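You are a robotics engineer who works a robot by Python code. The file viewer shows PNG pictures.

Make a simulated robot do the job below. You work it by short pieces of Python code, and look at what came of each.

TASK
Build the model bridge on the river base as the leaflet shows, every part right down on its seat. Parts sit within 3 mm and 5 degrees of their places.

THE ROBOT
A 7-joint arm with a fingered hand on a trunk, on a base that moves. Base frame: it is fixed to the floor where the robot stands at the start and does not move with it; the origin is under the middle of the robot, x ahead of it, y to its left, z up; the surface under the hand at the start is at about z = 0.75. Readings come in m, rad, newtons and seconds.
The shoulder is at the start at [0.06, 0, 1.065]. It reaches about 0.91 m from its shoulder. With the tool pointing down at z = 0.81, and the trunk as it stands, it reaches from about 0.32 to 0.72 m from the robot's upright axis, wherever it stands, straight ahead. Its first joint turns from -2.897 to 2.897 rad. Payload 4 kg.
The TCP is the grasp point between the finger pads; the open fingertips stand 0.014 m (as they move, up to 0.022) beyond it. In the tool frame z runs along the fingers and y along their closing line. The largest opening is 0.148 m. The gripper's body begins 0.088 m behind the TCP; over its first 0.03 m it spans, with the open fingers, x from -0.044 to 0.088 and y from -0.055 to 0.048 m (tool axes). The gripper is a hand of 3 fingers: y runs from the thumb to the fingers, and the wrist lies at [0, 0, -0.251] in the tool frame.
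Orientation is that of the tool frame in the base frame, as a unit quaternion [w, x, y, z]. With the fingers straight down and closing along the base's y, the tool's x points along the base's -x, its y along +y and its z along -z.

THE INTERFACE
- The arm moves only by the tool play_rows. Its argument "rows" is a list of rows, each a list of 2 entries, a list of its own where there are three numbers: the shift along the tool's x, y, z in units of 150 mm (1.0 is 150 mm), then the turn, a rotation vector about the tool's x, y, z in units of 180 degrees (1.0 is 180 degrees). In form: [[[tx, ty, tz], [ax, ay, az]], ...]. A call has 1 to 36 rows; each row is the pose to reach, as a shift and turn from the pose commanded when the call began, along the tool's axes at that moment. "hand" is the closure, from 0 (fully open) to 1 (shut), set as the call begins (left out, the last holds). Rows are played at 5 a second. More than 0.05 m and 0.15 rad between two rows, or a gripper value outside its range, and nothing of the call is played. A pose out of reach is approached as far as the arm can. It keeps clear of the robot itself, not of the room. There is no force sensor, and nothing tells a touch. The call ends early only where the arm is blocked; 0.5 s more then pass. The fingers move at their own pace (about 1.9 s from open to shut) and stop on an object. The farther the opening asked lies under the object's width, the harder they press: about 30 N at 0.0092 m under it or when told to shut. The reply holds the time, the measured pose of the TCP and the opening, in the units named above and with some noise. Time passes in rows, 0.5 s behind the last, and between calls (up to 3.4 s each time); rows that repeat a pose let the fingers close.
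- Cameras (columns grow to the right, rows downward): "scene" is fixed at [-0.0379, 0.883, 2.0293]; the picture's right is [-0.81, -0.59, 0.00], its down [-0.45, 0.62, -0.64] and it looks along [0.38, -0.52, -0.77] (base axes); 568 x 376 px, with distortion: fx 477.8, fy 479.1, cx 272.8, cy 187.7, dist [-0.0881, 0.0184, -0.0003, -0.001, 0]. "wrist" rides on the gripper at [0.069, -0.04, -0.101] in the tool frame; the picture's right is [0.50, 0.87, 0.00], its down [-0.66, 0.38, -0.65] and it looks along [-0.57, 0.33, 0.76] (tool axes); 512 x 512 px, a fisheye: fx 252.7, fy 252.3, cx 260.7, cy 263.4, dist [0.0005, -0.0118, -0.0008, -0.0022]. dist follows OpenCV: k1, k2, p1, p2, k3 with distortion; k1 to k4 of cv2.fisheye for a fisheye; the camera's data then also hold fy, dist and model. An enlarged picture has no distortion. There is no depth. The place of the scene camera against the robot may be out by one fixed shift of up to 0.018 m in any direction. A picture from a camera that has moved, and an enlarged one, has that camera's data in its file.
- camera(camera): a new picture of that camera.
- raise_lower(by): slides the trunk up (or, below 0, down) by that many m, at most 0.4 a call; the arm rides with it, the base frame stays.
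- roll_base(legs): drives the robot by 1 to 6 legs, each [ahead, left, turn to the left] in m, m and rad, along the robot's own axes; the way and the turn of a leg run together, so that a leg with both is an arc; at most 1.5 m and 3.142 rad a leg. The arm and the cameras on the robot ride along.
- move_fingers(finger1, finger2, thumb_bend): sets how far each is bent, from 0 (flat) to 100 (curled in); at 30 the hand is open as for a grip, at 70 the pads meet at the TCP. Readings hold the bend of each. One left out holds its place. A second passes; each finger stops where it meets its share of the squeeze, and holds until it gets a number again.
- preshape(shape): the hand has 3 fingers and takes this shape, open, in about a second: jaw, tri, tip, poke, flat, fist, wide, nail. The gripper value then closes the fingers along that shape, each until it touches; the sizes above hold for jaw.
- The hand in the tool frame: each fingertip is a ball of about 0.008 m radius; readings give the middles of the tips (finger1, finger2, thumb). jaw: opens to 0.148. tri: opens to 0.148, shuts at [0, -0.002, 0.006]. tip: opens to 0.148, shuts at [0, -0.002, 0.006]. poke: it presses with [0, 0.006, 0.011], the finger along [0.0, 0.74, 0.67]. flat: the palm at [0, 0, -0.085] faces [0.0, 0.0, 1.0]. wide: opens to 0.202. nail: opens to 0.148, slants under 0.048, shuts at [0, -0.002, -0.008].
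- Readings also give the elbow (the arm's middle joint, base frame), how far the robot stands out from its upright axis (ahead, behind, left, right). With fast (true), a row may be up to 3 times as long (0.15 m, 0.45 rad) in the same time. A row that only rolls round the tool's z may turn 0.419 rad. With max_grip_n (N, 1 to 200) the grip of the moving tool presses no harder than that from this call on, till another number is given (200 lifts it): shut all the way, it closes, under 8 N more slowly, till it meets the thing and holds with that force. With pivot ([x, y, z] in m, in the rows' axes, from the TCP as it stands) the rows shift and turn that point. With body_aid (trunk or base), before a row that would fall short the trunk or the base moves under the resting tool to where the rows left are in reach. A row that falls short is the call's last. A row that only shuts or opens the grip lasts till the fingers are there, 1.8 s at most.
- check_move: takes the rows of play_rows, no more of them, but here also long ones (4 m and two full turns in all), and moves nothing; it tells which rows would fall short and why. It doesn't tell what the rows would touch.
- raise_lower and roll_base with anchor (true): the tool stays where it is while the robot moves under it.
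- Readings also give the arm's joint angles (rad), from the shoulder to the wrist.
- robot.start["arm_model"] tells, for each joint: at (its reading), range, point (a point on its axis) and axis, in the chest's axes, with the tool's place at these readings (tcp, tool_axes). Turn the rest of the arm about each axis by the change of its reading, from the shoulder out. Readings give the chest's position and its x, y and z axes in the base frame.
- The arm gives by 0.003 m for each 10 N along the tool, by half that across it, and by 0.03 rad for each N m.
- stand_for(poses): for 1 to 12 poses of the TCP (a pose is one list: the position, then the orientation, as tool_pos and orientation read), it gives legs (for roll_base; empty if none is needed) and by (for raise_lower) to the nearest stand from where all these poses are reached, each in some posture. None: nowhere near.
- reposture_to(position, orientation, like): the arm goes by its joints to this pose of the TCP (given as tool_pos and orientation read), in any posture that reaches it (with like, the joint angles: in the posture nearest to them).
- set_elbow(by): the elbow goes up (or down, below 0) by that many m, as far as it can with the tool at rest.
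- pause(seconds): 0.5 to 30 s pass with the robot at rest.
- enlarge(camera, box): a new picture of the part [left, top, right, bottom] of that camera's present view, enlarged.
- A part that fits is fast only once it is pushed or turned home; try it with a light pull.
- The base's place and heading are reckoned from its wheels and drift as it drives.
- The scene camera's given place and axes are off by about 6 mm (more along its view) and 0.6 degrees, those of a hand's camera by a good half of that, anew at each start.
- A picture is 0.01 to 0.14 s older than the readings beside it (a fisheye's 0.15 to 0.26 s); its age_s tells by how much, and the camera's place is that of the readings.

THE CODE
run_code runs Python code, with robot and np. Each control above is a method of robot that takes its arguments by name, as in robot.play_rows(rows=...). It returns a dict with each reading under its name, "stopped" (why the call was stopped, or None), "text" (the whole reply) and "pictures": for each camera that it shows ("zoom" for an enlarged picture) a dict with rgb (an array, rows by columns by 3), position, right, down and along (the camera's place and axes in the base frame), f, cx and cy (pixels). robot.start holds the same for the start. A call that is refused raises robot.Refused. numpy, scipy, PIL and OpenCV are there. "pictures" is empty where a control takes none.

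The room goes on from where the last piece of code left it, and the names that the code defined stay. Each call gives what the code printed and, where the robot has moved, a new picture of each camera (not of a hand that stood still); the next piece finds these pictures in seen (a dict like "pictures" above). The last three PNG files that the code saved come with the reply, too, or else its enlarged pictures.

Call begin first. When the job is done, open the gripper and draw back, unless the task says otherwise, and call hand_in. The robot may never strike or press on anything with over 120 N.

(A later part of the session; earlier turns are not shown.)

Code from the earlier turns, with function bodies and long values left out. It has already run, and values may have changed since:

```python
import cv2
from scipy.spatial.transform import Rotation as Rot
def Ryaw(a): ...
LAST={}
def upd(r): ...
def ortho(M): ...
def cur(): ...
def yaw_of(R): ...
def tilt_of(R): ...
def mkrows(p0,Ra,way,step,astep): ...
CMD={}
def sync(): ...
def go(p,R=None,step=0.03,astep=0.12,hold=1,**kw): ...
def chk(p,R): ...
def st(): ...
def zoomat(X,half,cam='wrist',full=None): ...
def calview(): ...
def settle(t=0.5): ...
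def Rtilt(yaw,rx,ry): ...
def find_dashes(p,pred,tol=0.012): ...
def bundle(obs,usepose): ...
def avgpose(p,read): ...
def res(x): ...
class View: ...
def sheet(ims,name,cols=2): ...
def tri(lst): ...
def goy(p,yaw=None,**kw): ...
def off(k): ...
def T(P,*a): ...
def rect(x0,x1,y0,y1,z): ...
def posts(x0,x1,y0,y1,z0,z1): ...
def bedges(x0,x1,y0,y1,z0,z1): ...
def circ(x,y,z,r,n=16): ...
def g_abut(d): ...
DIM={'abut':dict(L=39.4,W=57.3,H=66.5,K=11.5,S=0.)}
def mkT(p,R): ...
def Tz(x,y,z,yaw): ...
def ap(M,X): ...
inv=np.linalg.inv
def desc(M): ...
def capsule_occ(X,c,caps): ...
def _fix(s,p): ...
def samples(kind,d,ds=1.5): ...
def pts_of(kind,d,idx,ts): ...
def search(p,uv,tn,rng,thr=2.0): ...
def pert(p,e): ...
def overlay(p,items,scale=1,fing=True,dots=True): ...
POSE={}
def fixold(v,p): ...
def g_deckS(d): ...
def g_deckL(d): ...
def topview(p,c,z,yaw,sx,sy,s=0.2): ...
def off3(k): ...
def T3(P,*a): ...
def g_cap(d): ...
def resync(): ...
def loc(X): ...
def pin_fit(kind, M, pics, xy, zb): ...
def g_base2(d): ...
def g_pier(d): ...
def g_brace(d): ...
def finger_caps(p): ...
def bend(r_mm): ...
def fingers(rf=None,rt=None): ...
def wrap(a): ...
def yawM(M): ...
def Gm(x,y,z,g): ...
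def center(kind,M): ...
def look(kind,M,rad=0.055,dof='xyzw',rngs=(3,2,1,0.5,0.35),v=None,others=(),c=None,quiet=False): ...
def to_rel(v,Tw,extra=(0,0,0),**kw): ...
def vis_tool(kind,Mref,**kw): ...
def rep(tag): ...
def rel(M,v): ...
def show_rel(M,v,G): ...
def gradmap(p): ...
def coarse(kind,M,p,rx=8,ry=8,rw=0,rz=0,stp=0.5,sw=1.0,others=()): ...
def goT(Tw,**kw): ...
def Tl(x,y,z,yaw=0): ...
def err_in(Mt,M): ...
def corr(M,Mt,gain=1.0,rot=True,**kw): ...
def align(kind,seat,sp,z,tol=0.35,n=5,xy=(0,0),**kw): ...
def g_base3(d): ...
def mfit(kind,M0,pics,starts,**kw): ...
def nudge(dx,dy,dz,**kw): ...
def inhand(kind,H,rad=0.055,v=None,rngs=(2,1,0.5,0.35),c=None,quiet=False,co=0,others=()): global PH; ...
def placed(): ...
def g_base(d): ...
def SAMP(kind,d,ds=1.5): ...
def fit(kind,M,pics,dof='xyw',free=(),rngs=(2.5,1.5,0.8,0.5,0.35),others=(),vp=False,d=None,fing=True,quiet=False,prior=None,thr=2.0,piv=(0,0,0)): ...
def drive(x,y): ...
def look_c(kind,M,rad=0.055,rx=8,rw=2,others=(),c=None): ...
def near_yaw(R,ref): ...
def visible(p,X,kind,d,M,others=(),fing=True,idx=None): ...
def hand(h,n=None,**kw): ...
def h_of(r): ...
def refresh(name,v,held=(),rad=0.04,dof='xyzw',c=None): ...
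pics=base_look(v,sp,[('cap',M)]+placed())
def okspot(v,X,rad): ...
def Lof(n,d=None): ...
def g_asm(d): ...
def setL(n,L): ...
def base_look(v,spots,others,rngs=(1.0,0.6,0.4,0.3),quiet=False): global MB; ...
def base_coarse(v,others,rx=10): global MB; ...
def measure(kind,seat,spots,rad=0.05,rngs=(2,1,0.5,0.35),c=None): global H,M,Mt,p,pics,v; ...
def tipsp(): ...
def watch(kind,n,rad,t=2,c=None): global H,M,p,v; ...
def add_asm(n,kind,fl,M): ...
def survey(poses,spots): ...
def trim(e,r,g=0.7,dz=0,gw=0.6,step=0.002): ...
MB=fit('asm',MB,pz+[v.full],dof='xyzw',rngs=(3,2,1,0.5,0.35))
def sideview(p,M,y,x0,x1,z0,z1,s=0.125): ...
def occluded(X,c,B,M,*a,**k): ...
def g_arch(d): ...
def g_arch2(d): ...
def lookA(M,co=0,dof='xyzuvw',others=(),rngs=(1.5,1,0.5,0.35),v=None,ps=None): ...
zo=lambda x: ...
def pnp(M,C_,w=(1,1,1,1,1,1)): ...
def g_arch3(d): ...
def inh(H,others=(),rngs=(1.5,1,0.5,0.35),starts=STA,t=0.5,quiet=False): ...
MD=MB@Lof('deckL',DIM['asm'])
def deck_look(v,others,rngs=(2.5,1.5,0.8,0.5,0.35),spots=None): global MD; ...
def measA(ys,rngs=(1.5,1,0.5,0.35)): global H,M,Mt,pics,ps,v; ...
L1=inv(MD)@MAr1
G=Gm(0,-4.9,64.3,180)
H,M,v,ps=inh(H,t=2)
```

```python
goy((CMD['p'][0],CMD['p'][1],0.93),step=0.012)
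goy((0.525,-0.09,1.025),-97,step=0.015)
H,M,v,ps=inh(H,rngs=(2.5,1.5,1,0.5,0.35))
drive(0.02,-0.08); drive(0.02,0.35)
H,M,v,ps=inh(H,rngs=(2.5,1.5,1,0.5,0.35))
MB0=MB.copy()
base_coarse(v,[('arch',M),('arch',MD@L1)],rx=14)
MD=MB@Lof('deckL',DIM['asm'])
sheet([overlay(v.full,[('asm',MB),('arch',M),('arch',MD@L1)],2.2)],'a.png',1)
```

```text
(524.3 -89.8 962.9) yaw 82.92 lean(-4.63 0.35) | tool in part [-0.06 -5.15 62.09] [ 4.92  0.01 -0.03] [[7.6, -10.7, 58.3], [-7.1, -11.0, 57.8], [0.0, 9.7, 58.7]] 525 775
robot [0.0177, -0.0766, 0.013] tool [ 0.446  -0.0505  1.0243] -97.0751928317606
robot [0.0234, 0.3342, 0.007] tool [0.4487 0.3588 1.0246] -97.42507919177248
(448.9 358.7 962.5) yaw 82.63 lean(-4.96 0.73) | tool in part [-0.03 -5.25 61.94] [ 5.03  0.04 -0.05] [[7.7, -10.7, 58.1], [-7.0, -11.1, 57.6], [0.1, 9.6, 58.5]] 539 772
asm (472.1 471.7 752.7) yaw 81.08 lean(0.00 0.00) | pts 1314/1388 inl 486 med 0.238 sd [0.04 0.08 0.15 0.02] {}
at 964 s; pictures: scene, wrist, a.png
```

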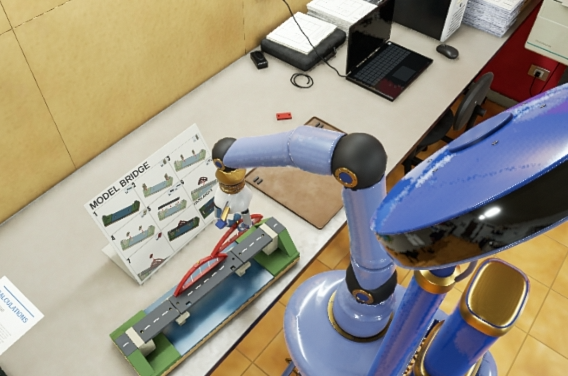

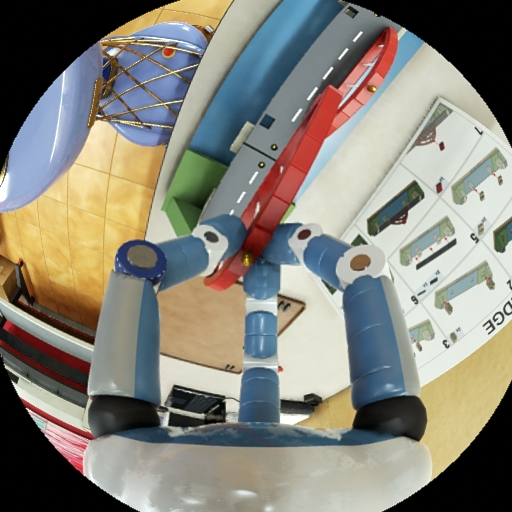

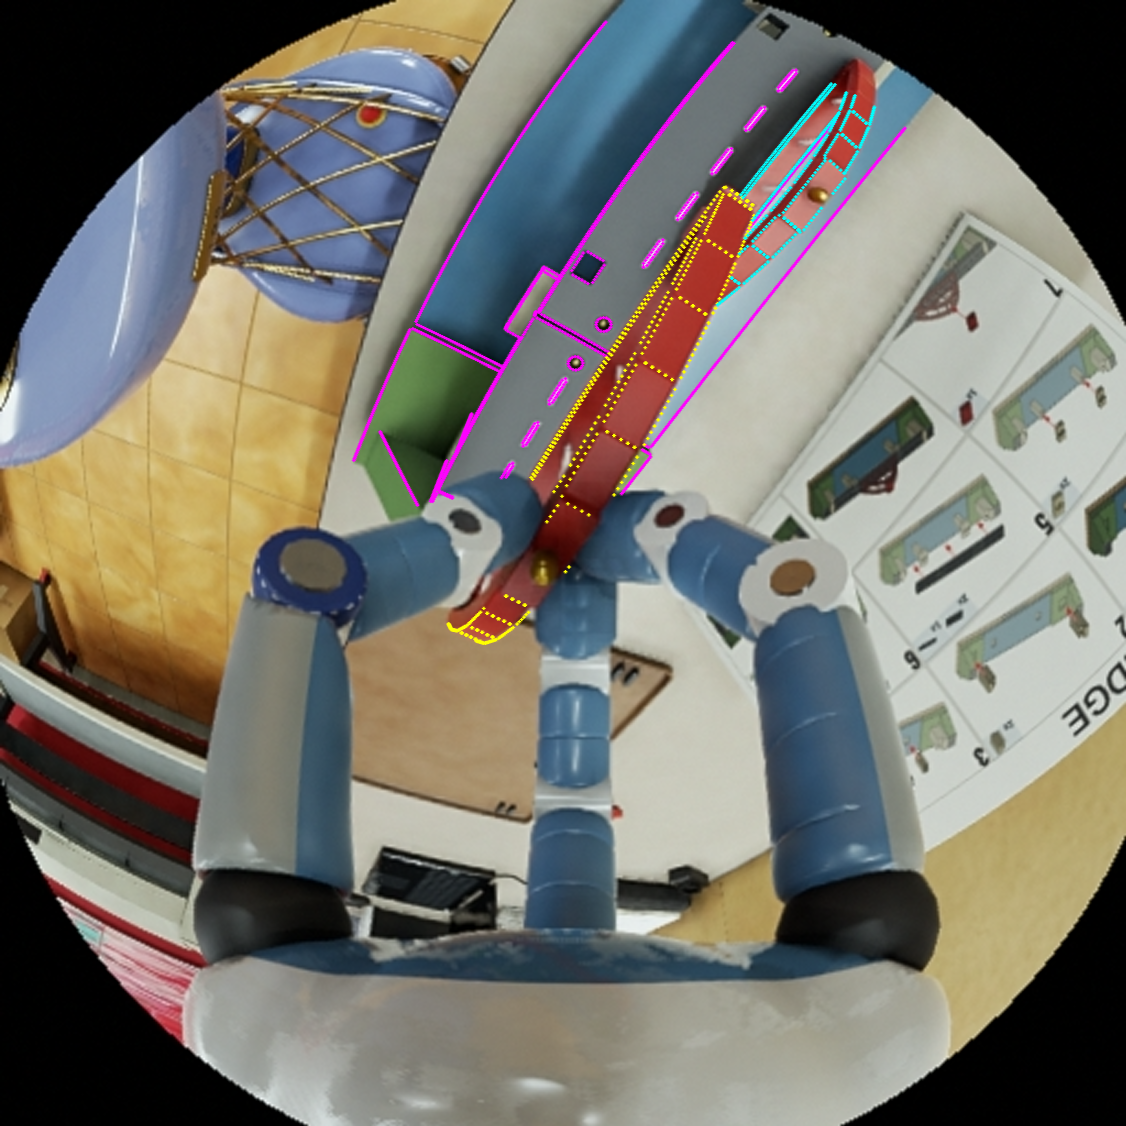

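```python
def clearance(Tt,tips,Mo):
    caps=finger_caps(dict(tips=tips,tp=Tt[:3,3],tR=Tt[:3,:3]))
    d=DIM['arch']; xs=np.arange(-60,60.1,1.0)
    pts=[(x,y,(d['H'] if abs(x)<=15 else d['Z0']+d['ZA']*(1-(x/d['S'])**2))-dz) for x in xs for y in(-5,5) for dz in (0,4,8)]+[(0,y,z) for y in (-3,3) for z in (68,71,74)]
    Pw=ap(Mo,np.array(pts)/1000); out=[]
    for a,b,rr in caps:
        t=np.clip((Pw-a)@(b-a)/((b-a)@(b-a)),0,1); out.append(round(float((np.linalg.norm(Pw-a-t[:,None]*(b-a),axis=1).min()-rr)*1000),1))
    return out
def tips_at(r): return [[.866*r/1000,.5*r/1000,.006],[-.866*r/1000,.5*r/1000,.006],[0,-r/1000,.006]]
Mt=MD@Tl(0,21,13,0); Tt=Mt@inv(H)
print(clearance(Tt,LAST['fingertips'],MD@L1)); print(clearance(Tt,tips_at(24),MD@L1)); print(clearance(Tt,tips_at(28),MD@L1))
corr(M,Mt@Tl(0,0,90,0),step=0.012); corr(Mt@Tl(0,0,90,0),Mt@Tl(0,0,55,0),step=0.008); goT(mkT(CMD['p'],CMD['R']))
dspots=[(78,5,12,34),(0,10,12,42),(-70,15,12,40)]
e,r,ep=measA(21,rngs=(2.5,1.5,1,0.5,0.35))
sheet([overlay(q,[('deckL',MD),('arch',M),('arch',MD@L1)],1.0) for q in pics+ps],'a.png',3)
```

```text
[11.4, 11.0, 27.7, 11.4, 11.1, 27.7, 35.9, 46.2, 69.9]
[7.3, 10.1, 33.7, 7.3, 10.2, 33.8, 45.5, 54.2, 76.0]
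[5.7, 9.8, 35.2, 5.8, 10.0, 35.3, 49.5, 57.6, 78.4]
err mm [ 0.64  0.04 56.02] deg [-0.38  0.02 -0.01] | pegs [[0.63, -0.03, 55.99], [0.63, -0.01, 56.04]] | slip [ 0.01 -0.33 -0.09] [-0.29 -0.03 -0.01] | fits (616, 779) (338, 398) | deck (473.2 472.6 848.6) yaw 81.30 lean(0.14 0.03) | lag [0.7 1.  0.1]
at 969 s; pictures: scene, wrist, a.png
```

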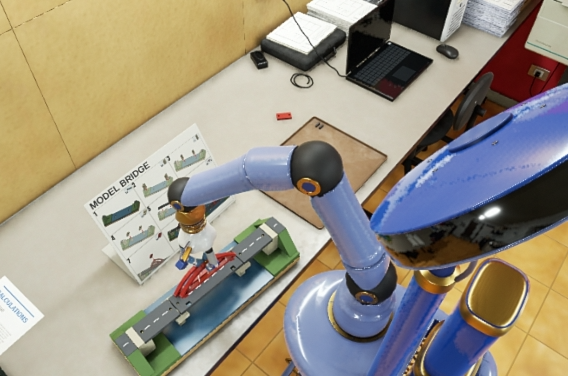

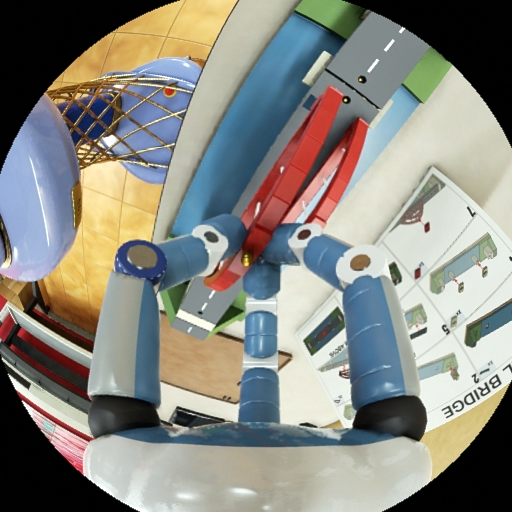

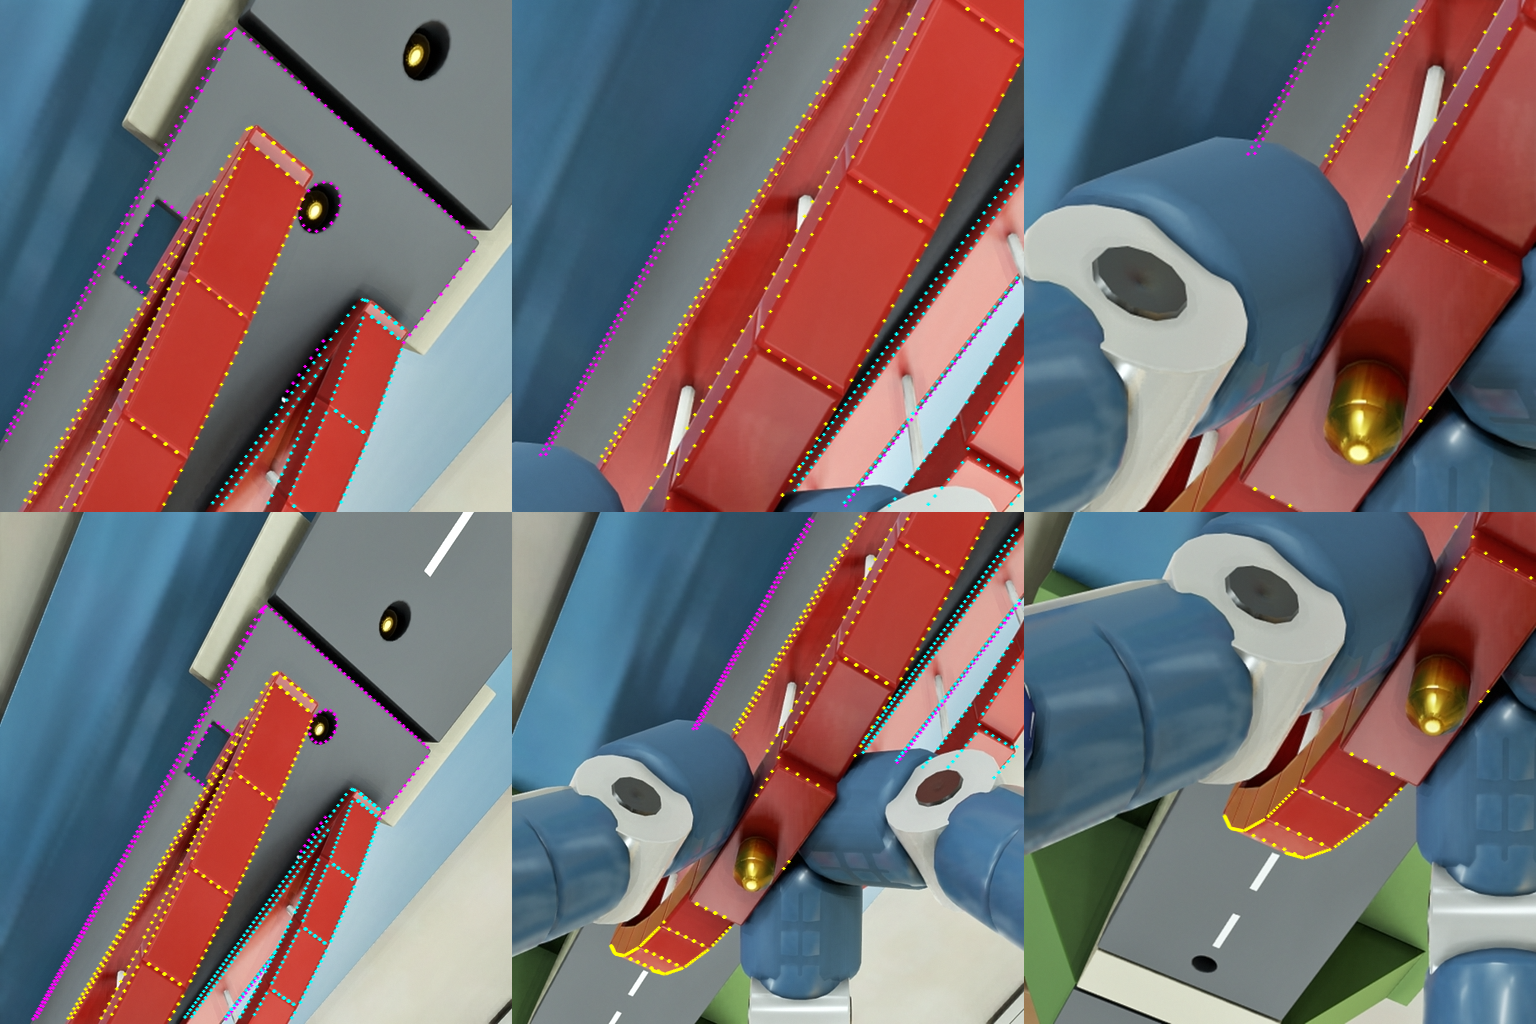

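```python
dspots=[(80,8,12,34),(10,25,12,42),(-50,28,12,40)]
corr(M,Mt@Tl(0,0,30,0),gain=1.0,step=0.006)
e,r,ep=measA(21,rngs=(2.5,1.5,1,0.5,0.35))
trim(e,r,0.7,-(e[2]-20),step=0.004)
e,r,ep=measA(21)
trim(e,r,0.7,-(e[2]-15))
e,r,ep=measA(21)
if np.abs(ep[:,:2]).max()>0.6:
    trim(e,r,0.6,-(e[2]-14))
    e,r,ep=measA(21)
pe=v.zoom(ap(Mt,np.array([78,3,0])/1000),rad=0.015)
sheet([cv2.resize(pe['rgb'],(768,768)),overlay(pe,[('deckL',MD),('arch',M)],1.5)],'a.png',2)
```

```text
err mm [-1.17 -0.12 30.71] deg [-0.39  0.18 -0.07] | pegs [[-1.2, -0.28, 30.46], [-1.2, -0.08, 30.96]] | slip [0.01 0.05 0.02] [-0.01 -0.01 -0.07] | fits (565, 773) (366, 416) | deck (473.5 472.3 847.7) yaw 81.30 lean(0.15 -0.16) | lag [ 0.6 -0.5 -0. ]
err mm [-0.67 -0.25 20.31] deg [-0.38  0.01 -0.06] | pegs [[-0.67, -0.39, 20.3], [-0.67, -0.23, 20.31]] | slip [ 0.02 -0.07 -0.11] [ 0.03 -0.02  0.03] | fits (557, 779) (358, 402) | deck (473.1 472.9 849.0) yaw 81.31 lean(0.15 0.02) | lag [ 0.3 -0.1  1.7]
err mm [ 0.46  0.54 14.08] deg [-0.41 -0.11 -0.05] | pegs [[0.48, 0.4, 14.24], [0.48, 0.54, 13.93]] | slip [0.   0.03 0.02] [-0.05 -0.01 -0.03] | fits (571, 776) (349, 394) | deck (473.4 473.1 848.7) yaw 81.26 lean(0.20 0.10) | lag [0.2 0.8 0.4]
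at 974 s; pictures: scene, wrist, a.png
```

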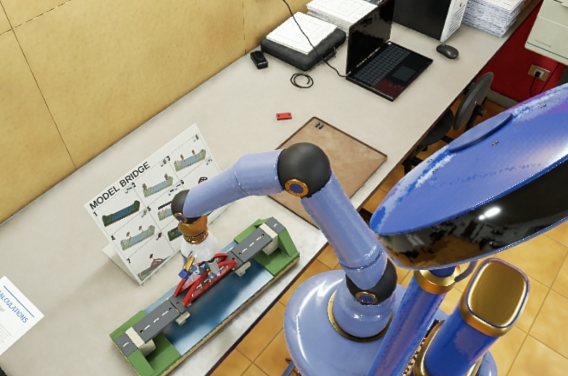

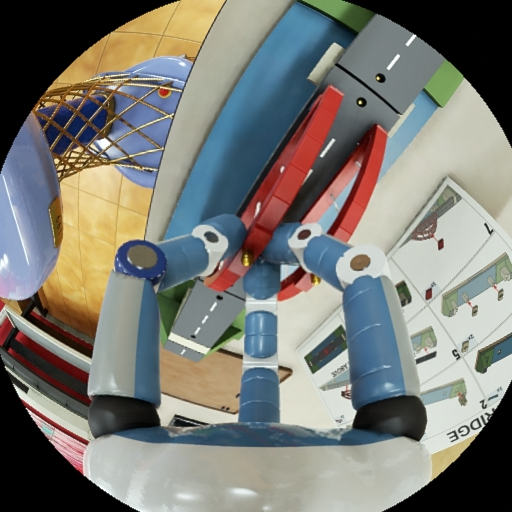

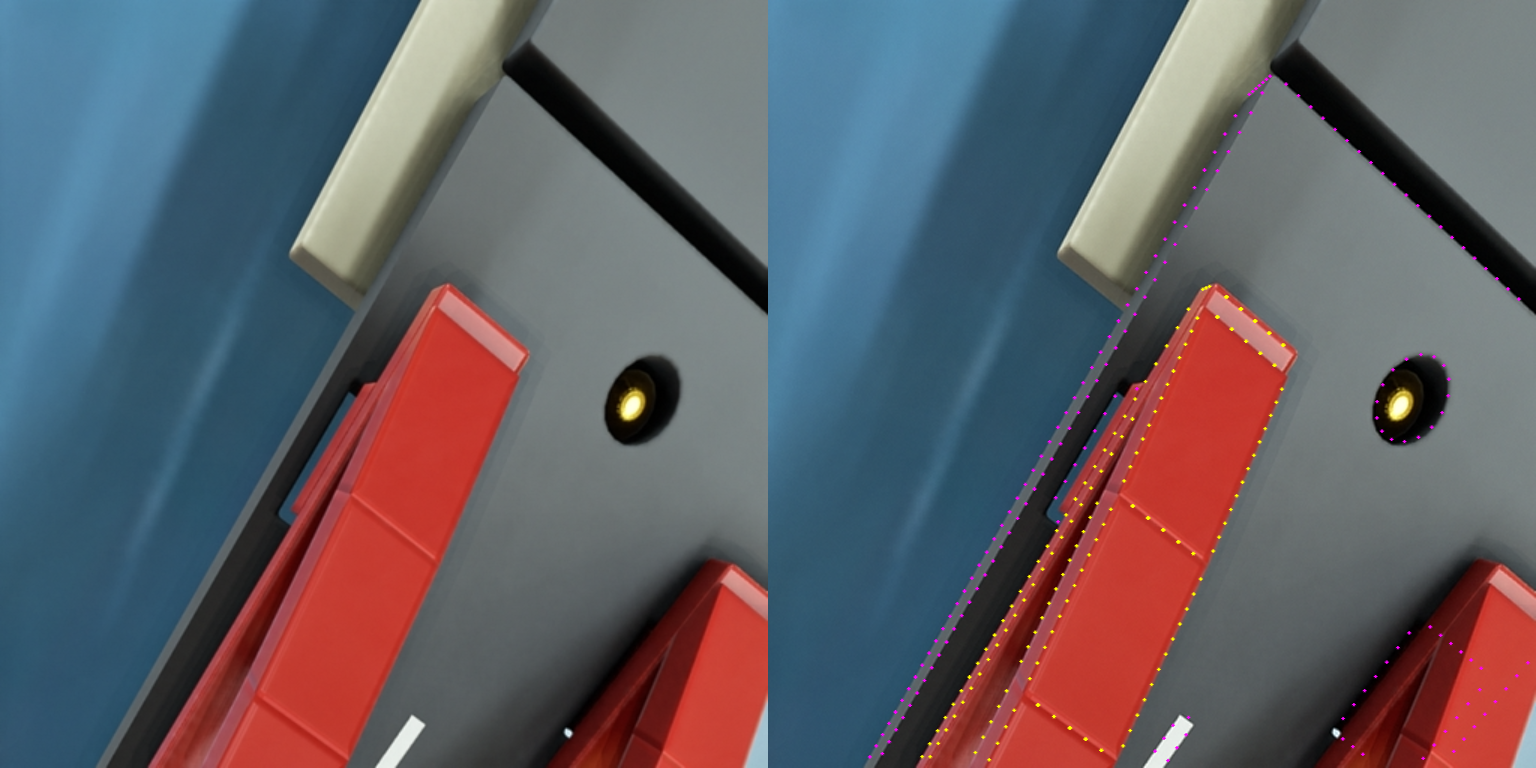

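```python
for k in range(6):
    H0=H.copy()
    dz=-min(3.0,e[2]-0.5)
    trim(e,r,0.5,dz,gw=0.3)
    e,r,ep=measA(21)
    D=inv(H0)@H
    if np.abs(D[:3,3]).max()>0.0009 or np.abs(np.degrees(Rot.from_matrix(D[:3,:3]).as_rotvec())).max()>0.8 or e[2]<1.4: break
pe=v.zoom(ap(Mt,np.array([78,3,0])/1000),rad=0.015)
sheet([cv2.resize(pe['rgb'],(768,768)),overlay(pe,[('deckL',MD),('arch',M)],1.5)],'a.png',2)
```

```text
err mm [ 0.66  0.34 10.97] deg [-0.41 -0.17 -0.03] | pegs [[0.69, 0.23, 11.2], [0.69, 0.32, 10.74]] | slip [ 0.   -0.06 -0.03] [0.01 0.   0.03] | fits (545, 779) (338, 376) | deck (473.1 472.5 848.7) yaw 81.30 lean(0.16 0.18) | lag [-0.3  0.7  0.3]
err mm [-0.17 -0.25  7.75] deg [ 0.35 -0.25 -0.03] | pegs [[-0.13, -0.24, 8.1], [-0.13, -0.16, 7.41]] | slip [0.07 0.87 0.02] [ 0.78 -0.07 -0.02] | fits (581, 768) (355, 395) | deck (473.7 472.5 848.1) yaw 81.27 lean(0.17 0.20) | lag [ 1.5 -0.  -0.5]
err mm [-0.24 -0.21  3.96] deg [-0.02 -0.07 -0.04] | pegs [[-0.23, -0.27, 4.05], [-0.23, -0.15, 3.87]] | slip [-0.14 -0.39  0.  ] [-0.38  0.14  0.02] | fits (535, 777) (344, 390) | deck (473.2 472.3 849.2) yaw 81.34 lean(0.20 0.14) | lag [ 0.8 -0.2 -0.2]
err mm [ 0.09 -0.33  1.15] deg [-0.03  0.02  0.01] | pegs [[0.09, -0.33, 1.13], [0.09, -0.35, 1.18]] | slip [ 0.03 -0.15 -0.03] [-0.07 -0.03  0.03] | fits (503, 773) (354, 403) | deck (473.6 471.9 849.6) yaw 81.37 lean(0.13 -0.02) | lag [ 1.3 -0.6  0.4]
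at 979 s; pictures: scene, wrist, a.png
```

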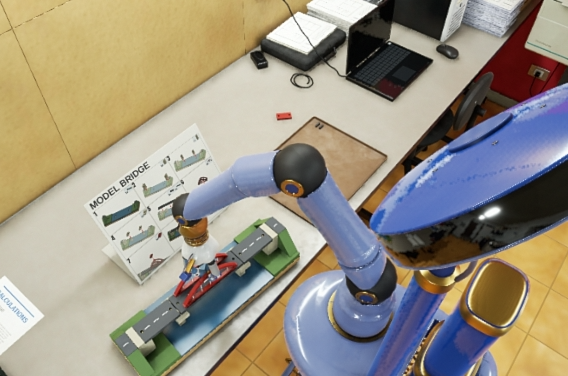

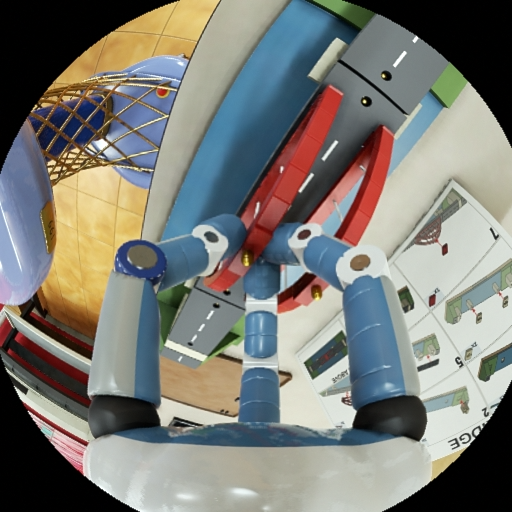

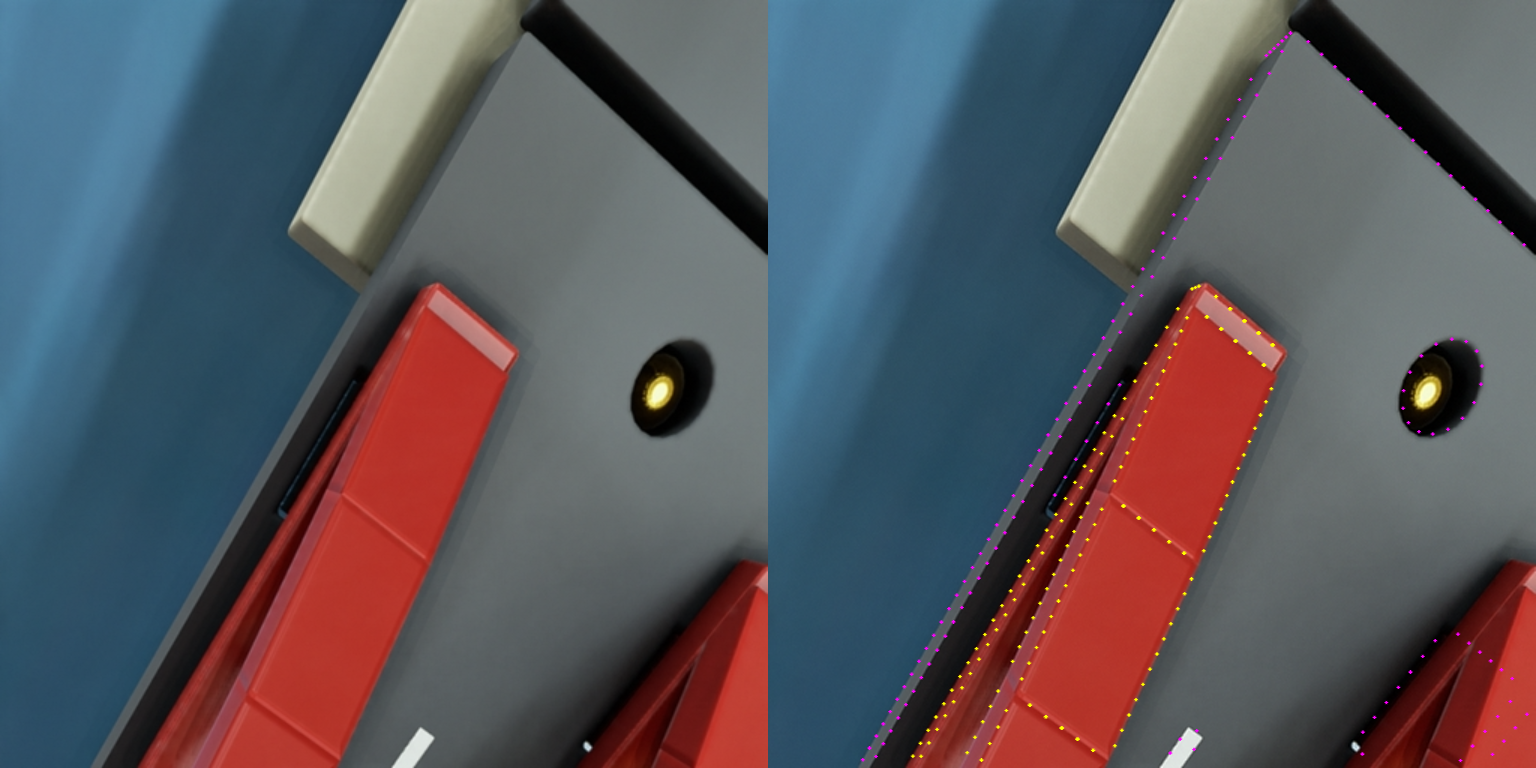

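```python
nudge(0,0,-1.1,step=0.002)
e,r,ep=measA(21)
hand(h_of(24))
settle(0.5); v=View(); H=inv(mkT(v.p,v.R))@M
e,r,ep=measA(21,rngs=(2.5,1.5,1,0.5,0.35))
print(clearance(mkT(v.p,v.R),LAST['fingertips'],M),clearance(mkT(v.p,v.R),LAST['fingertips'],MD@L1))
nudge(0,0,45,step=0.006)
settle(0.5); v=View(); H=inv(mkT(v.p,v.R))@M
e,r,ep=measA(21,rngs=(2.5,1.5,1,0.5,0.35))
L2=inv(MD)@M; print(desc(L2))
sheet([overlay(q,[('deckL',MD),('arch',M),('arch',MD@L1)],1.0) for q in pics+ps],'a.png',3)
```

```text
err mm [ 0.45 -0.22  0.81] deg [-0.41 -0.   -0.02] | pegs [[0.45, -0.32, 0.81], [0.45, -0.25, 0.81]] | slip [-0.06 -0.47  0.34] [-0.44 -0.07 -0.04] | fits (503, 782) (346, 402) | deck (473.2 471.7 848.6) yaw 81.32 lean(0.08 -0.05) | lag [ 0.3 -0.3 -0.2]
tips [[20.2, 11.7, 5.6], [-19.4, 11.4, 6.1], [0.6, -23.7, 6.1]] w 0.0307
err mm [ 0.38 -0.12  1.35] deg [-0.09 -0.05 -0.03] | pegs [[0.38, -0.17, 1.42], [0.38, -0.09, 1.28]] | slip [0.96 0.35 0.36] [ 0.34  0.08 -0.01] | fits (626, 1060) (364, 424) | deck (473.1 472.8 848.5) yaw 81.31 lean(0.13 0.07) | lag [ 0.1  0.9 -0.7]
[0.3, 11.9, 41.2, -0.1, 11.5, 40.7, 3.5, 13.0, 39.2] [7.8, 10.1, 33.1, 7.9, 10.0, 32.4, 45.6, 54.2, 76.0]
err mm [ 0.54 -0.13  1.23] deg [-0.11  0.07 -0.03] | pegs [[0.53, -0.19, 1.14], [0.53, -0.1, 1.32]] | slip [-0.41 -0.17 -0.38] [ 0.   -0.13  0.03] | fits (688, 832) (449, 521) | deck (473.1 472.2 848.1) yaw 81.34 lean(0.12 -0.17) | lag [ 0.3  0.3 -0.1]
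(0.5 20.9 13.2) yaw -0.03 lean(0.07 0.11)
at 987 s; pictures: scene, wrist, a.png
```

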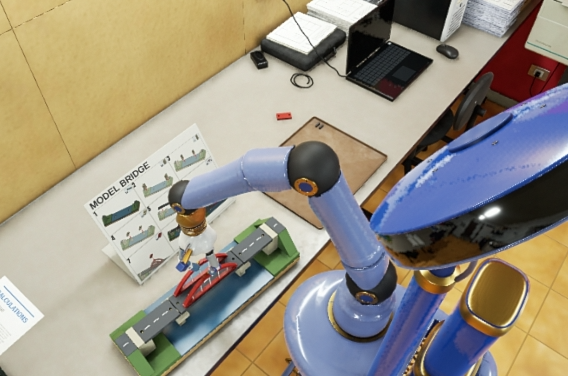

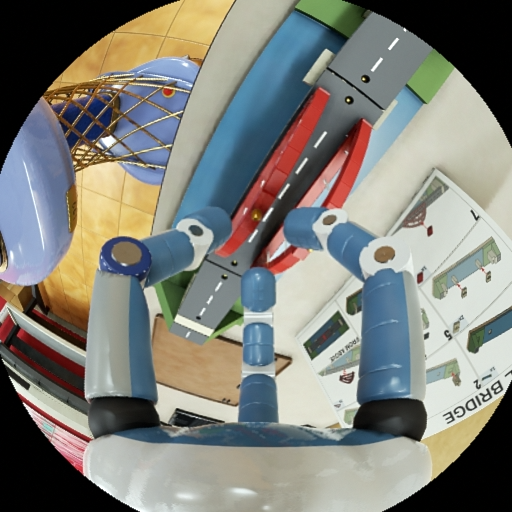

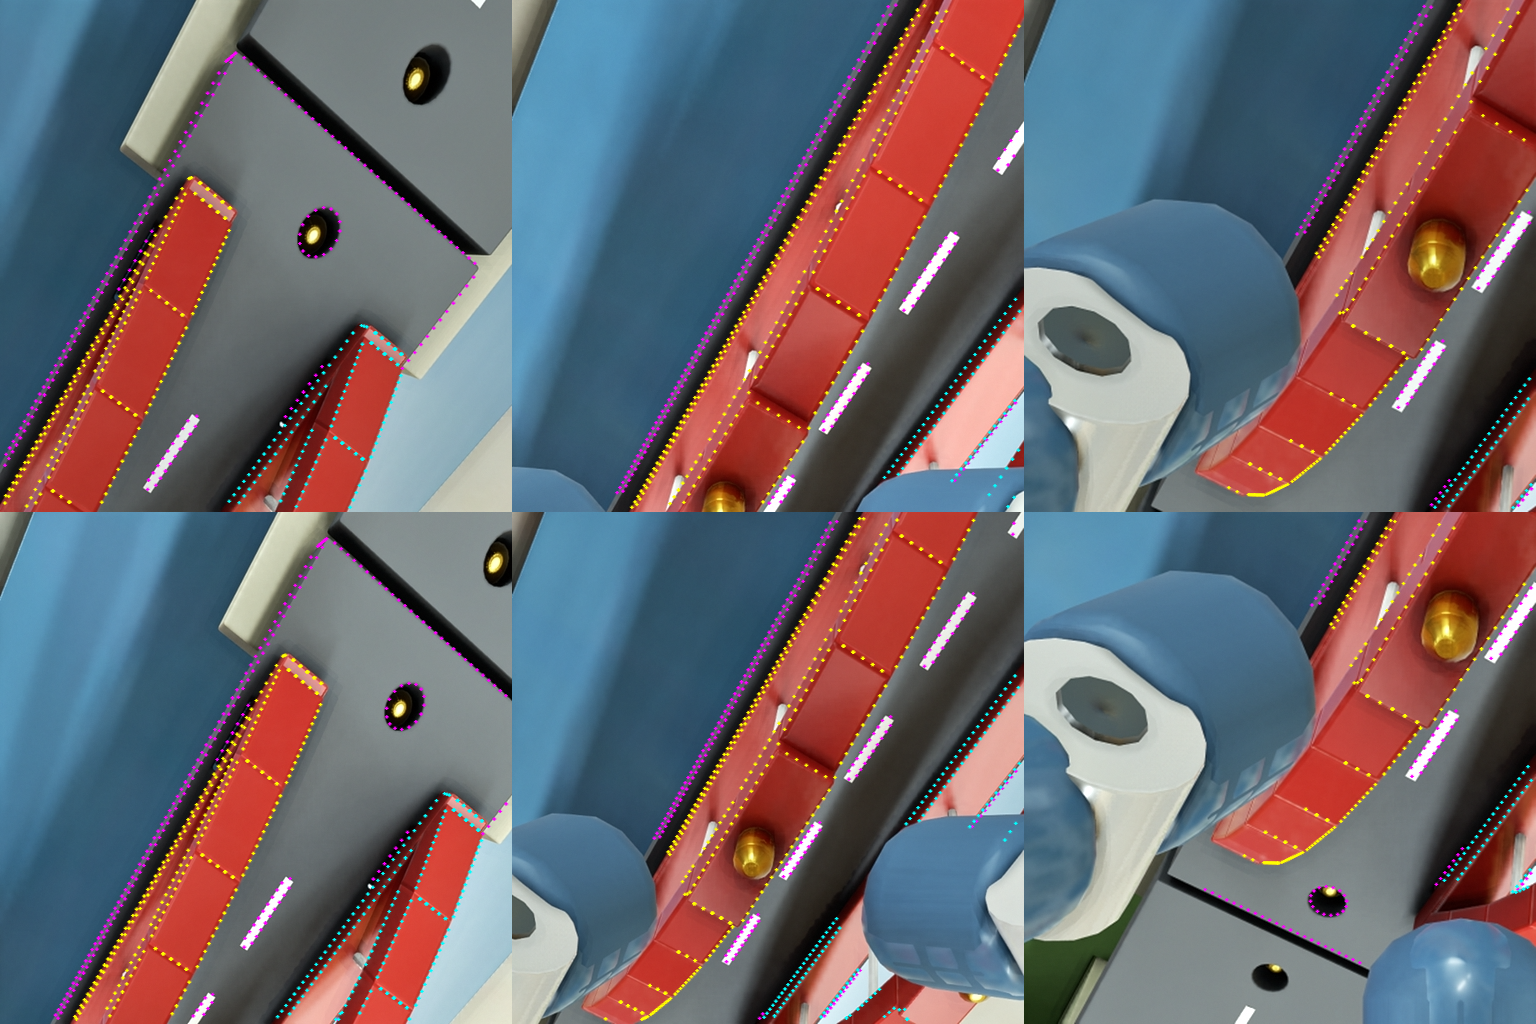

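```python
OTH=[('arch',L1),('arch',L2)]
goT(mkT(np.r_[CMD['p'][:2],0.995],Ryaw(-99)))
X=ap(MD,np.array([0.038,0.125,0]))
goy((X[0],X[1],0.995),-39); goy((X[0],X[1],0.855),-39,step=0.015); goy(CMD['p']); st(); settle()
v=View(); S1=v.zoom(ap(MD,np.array([78,26,14])/1000),rad=0.018); S3=v.zoom(ap(MD,np.array([40,26,10])/1000),rad=0.07)
X=ap(MD,np.array([-0.038,0.125,0])); goy((X[0],X[1],0.855),-39,step=0.015); goy(CMD['p']); settle()
v=View(); S2=v.zoom(ap(MD,np.array([-78,26,14])/1000),rad=0.018); S4=v.zoom(ap(MD,np.array([-40,26,10])/1000),rad=0.07)
sheet([np.ascontiguousarray(cv2.resize(q['rgb'],(768,768),interpolation=cv2.INTER_CUBIC)[::-1,::-1]) for q in (S1,S2,S3,S4)],'a.png',2)
```

```text
tool [0.3564 0.5308 0.8546] yaw -39.22 tilt 0.29 err mm [ 1.19  2.18 -0.36] rot [ 0.29 -0.01 -0.22] read [0.3572, 0.5301, 0.8563] q [-0.469, 0.436, 0.159, 2.293, -0.155, 0.417, -0.124] w 0.0307 [62.0, 62.0, 62.0]
at 996 s; pictures: scene, wrist, a.png
```

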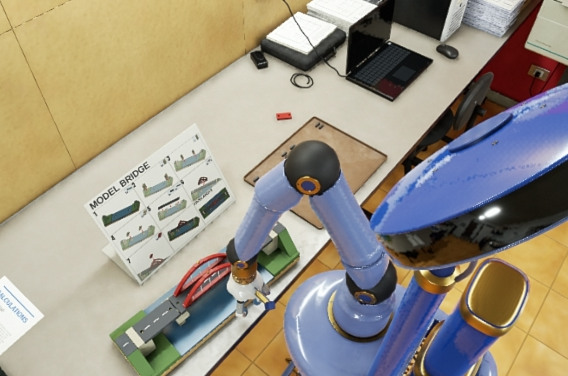

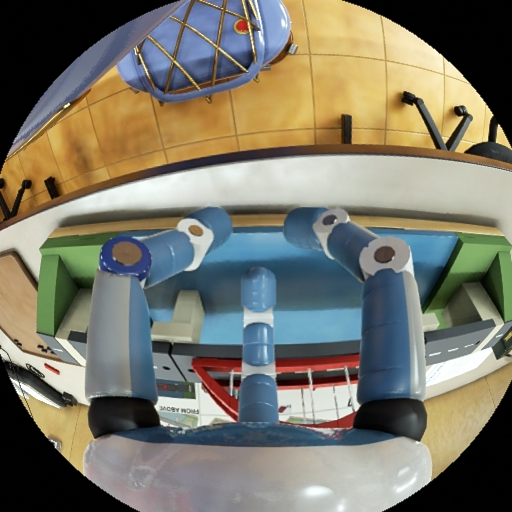

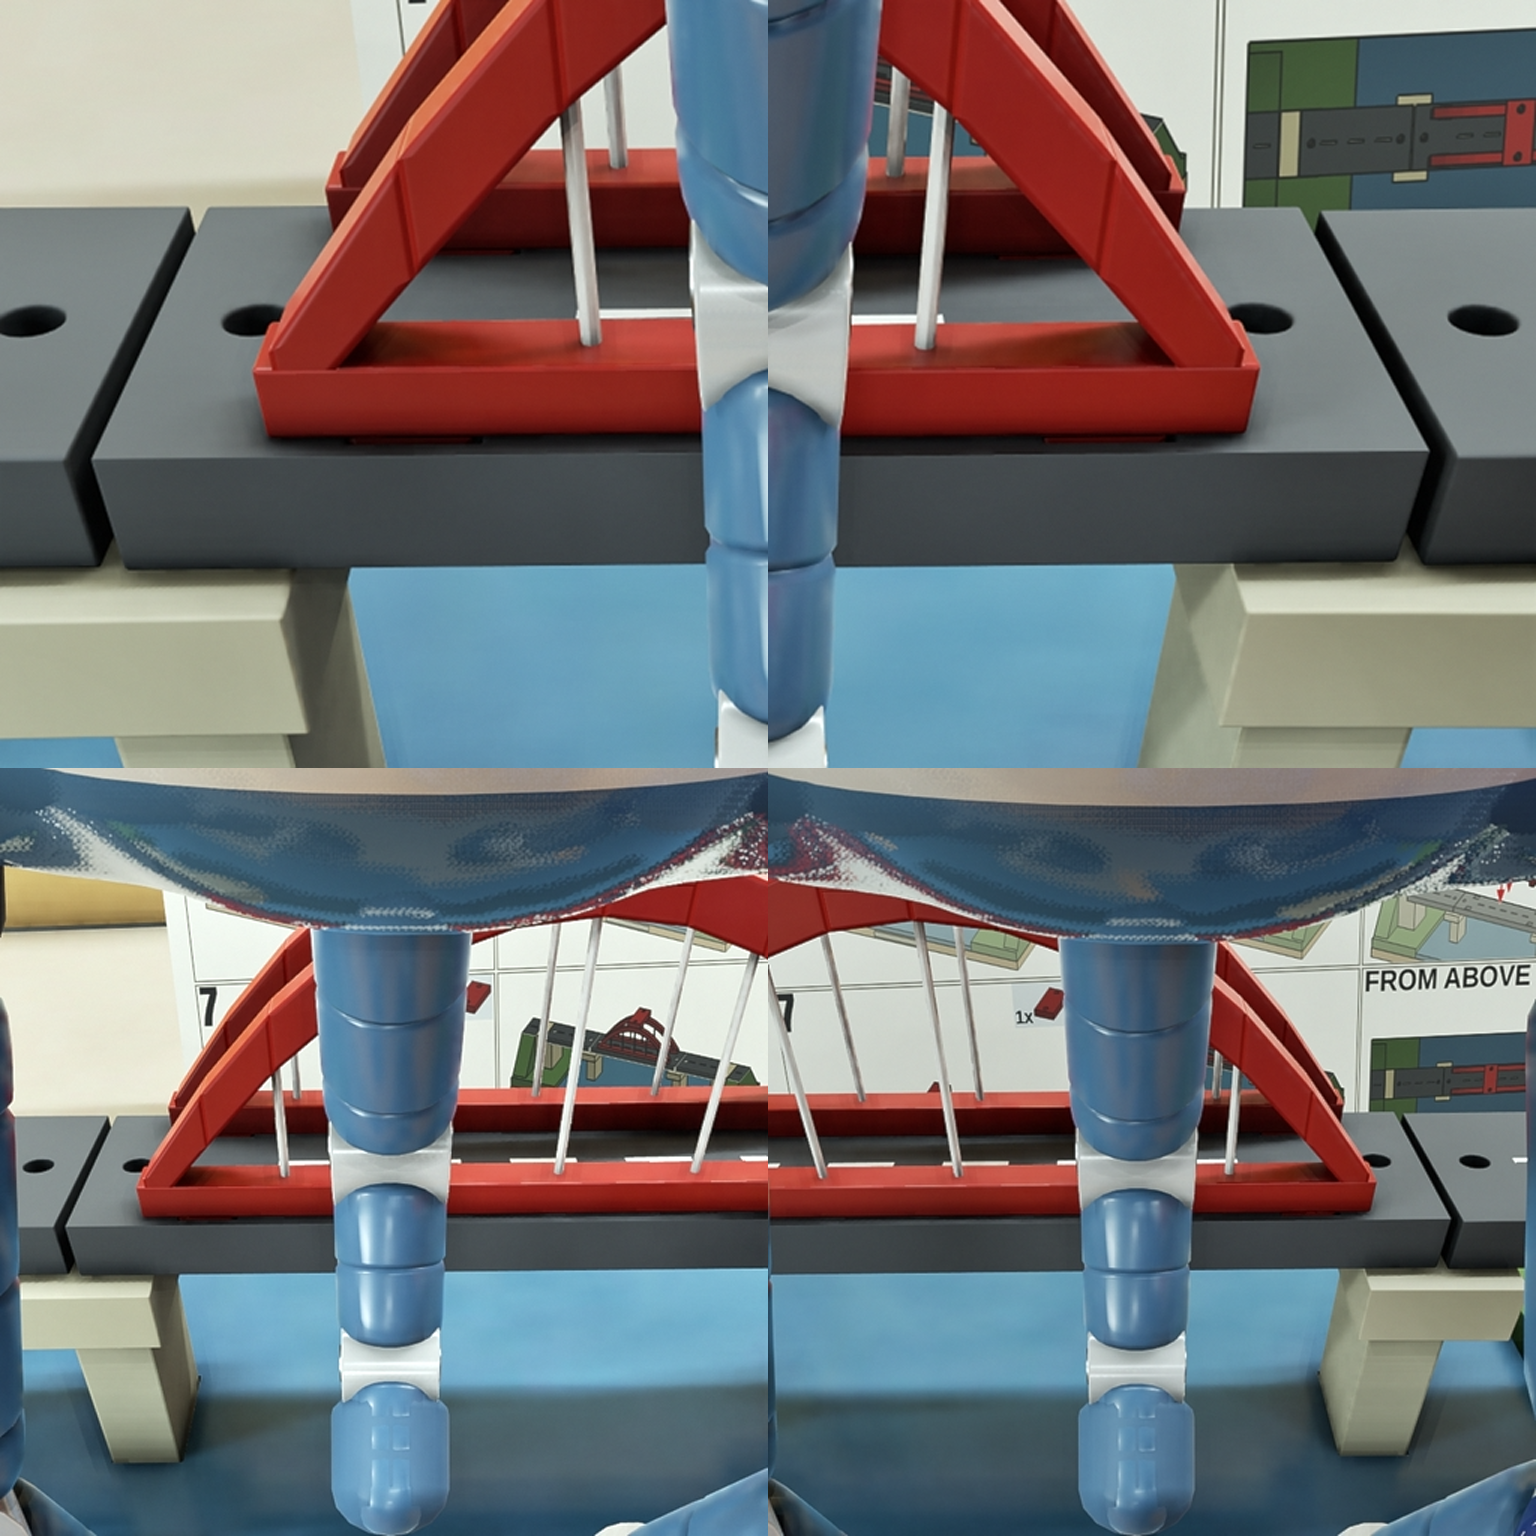

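```python
goy((CMD['p'][0],CMD['p'][1],1.0),-39,step=0.02)
goy((0.43,0.33,1.0),-93)
drive(0.02,-0.10); drive(0.105,-0.14)
goy((0.66,-0.25,0.95),-136); st()
r_=upd(robot.preshape(shape='nail')); print(r_['text'])
ims=[]
for h_ in (0.55,0.65,0.70,0.75,0.80,0.85):
    hand(h_,max_grip_n=8); print(h_,LAST['bend'])
    ims.append(robot.camera(camera='wrist')['pictures']['wrist']['rgb'])
sheet(ims,'a.png',3)
```

```text
robot [0.0186, -0.1024, 0.014] tool [ 0.4256 -0.1023  1.0016] -92.25982267424371
robot [0.1006, -0.1391, 0.015] tool [ 0.5092 -0.1389  1.0018] -92.2835917115328
tool [ 0.661  -0.2509  0.9516] yaw -136.28 tilt 0.16 err mm [ 1.03 -0.87  1.64] rot [ 0.07 -0.15 -0.28] read [0.6618, -0.2518, 0.9496] q [0.122, 0.618, -0.159, 1.552, 0.113, 0.979, 0.508] w 0.0307 [62.0, 62.0, 62.0]
clock: 1008.2
tool_pos: [0.6616, -0.2519, 0.9492]
orientation: [-0.001, 0.928, 0.373, 0.001]
width: 0.1405
shape: nail
bend: [30.0, 31.0, 32.0]
fingertips: [[0.0699, 0.0404, 0.0079], [-0.0705, 0.0398, 0.0058], [-0.0001, -0.0806, 0.0062]]
joint angles: [0.122, 0.618, -0.157, 1.553, 0.113, 0.977, 0.506]
elbow: [0.3829, -0.1706, 1.35]
trunk travel left (down, up): [-0.532, 0.058]
robot x, y, heading: [0.1005, -0.1391, 0.015]
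stands out: [0.648, 0.326, 0.324, 0.326]
chest position: [0.1008, -0.1416, 1.0978]
chest axes: [[0.9999, 0.0148, -0.0001], [-0.0148, 0.9999, 0.0], [0.0001, 0.0, 1.0]]
tips [[35.9, 21.3, 3.5], [-36.1, 19.9, 3.0], [-0.3, -42.7, 3.0]] w 0.0669
0.55 [53.0, 53.0, 48.0]
tips [[29.2, 17.1, -6.3], [-29.0, 17.2, -4.8], [0.5, -34.6, -5.9]] w 0.0506
0.65 [59.0, 59.0, 49.0]
tips [[25.7, 14.3, -8.9], [-25.5, 15.4, -7.2], [0.2, -30.1, -7.8]] w 0.0432
0.7 [62.0, 62.0, 51.0]
tips [[23.4, 12.9, -8.4], [-23.1, 13.2, -8.5], [0.4, -27.8, -7.3]] w 0.0365
0.75 [64.0, 64.0, 53.0]
tips [[19.6, 11.8, -8.8], [-19.0, 10.9, -8.4], [0.2, -22.1, -8.3]] w 0.0291
0.8 [67.0, 67.0, 55.0]
tips [[15.7, 9.1, -8.3], [-15.6, 9.0, -8.9], [-0.1, -19.1, -7.9]] w 0.0215
0.85 [70.0, 70.0, 58.0]
at 1022 s; pictures: scene, wrist, a.png
```

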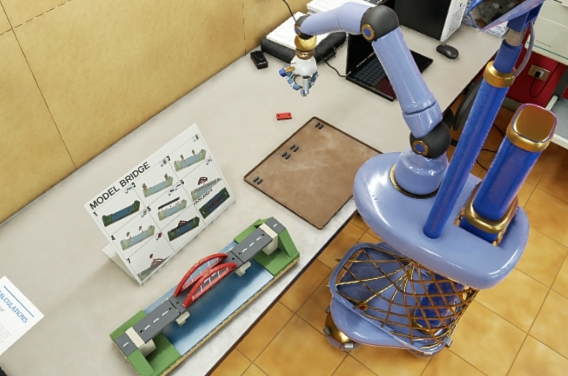

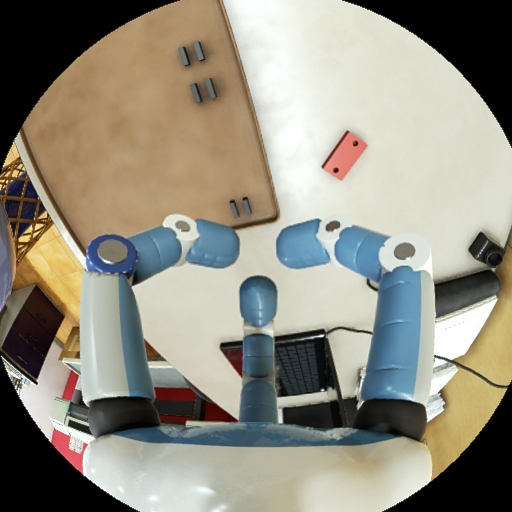

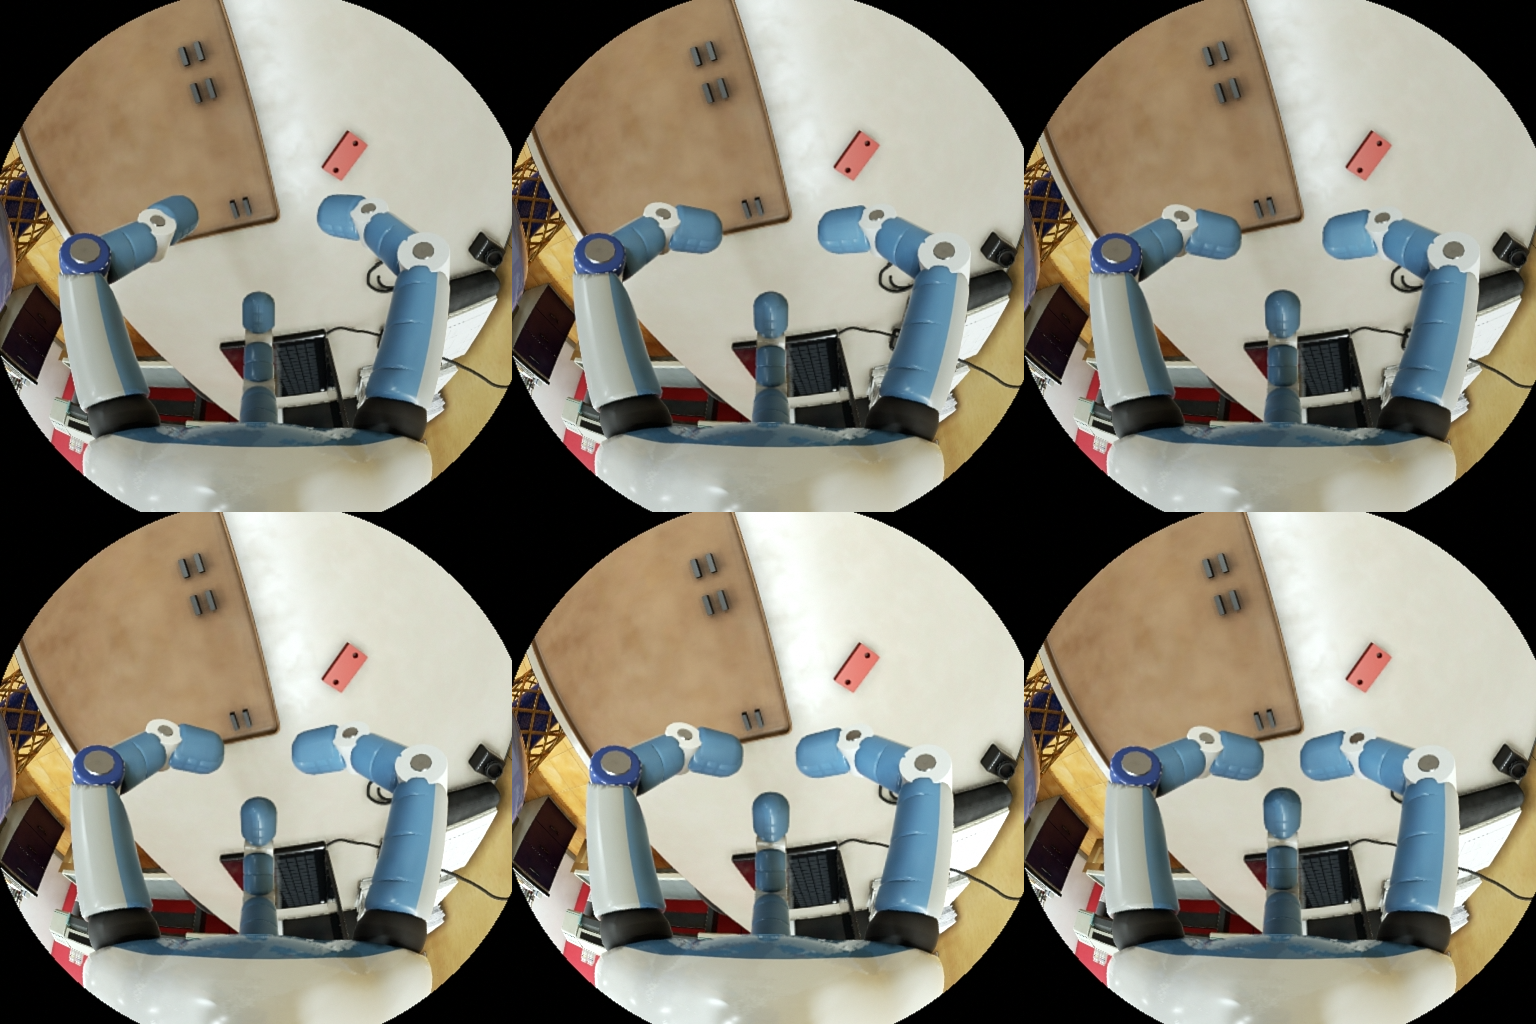

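```python
upd(robot.preshape(shape='jaw'))
hand(h_of(37),max_grip_n=6)
M=POSE['brace'].copy(); M[:3,3]+=np.array([0.003,0.010,0.001])
G=Gm(8.0,0,15.0,-90)
Tw=M@Gm(8,0,85,-90); print(yaw_of(Tw[:3,:3]))
print(chk(Tw[:3,3],Tw[:3,:3]))
goy((Tw[0,3],Tw[1,3],0.90),yaw_of(Tw[:3,:3])); goy(Tw[:3,3],step=0.015); goy(CMD['p']); st()
M,v,p=look_c('brace',M,rad=0.05,rx=14,rw=3); show_rel(M,v,G)
sheet([overlay(p,[('brace',M)],1.5),cv2.resize(v.full['rgb'],(768,768))],'a.png',2)
```

```text
tips [[30.8, 18.2, 6.6], [-31.8, 18.4, 5.6], [-0.3, -35.6, 6.1]] w 0.0561
-136.27776871015007
every row is in reach
fingertips at the last pose, as now bent (base frame): [[0.8, -0.289, 0.829], [0.755, -0.332, 0.829], [0.741, -0.271, 0.829]]
tool [ 0.7662 -0.2968  0.835 ] yaw -136.22 tilt 0.15 err mm [ 1.34 -0.72 -0.66] rot [-0.02 -0.15  0.05] read [0.768, -0.2981, 0.8355] q [0.211, 1.147, -0.136, 0.909, 0.143, 1.091, 0.487] w 0.0561 [55.0, 55.0, 55.0]
brace (760.1 -281.2 748.6) yaw -44.88 lean(0.00 0.00) | pts 208/215 inl 148 med 0.038 sd [0.03 0.04 0.12 0.05] {}
tool in part frame [16.47 -6.59 86.63] want [ 8.  0. 15.] rot err [ 0.12 -0.05 -1.33]
at 1031 s; pictures: scene, wrist, a.png
```

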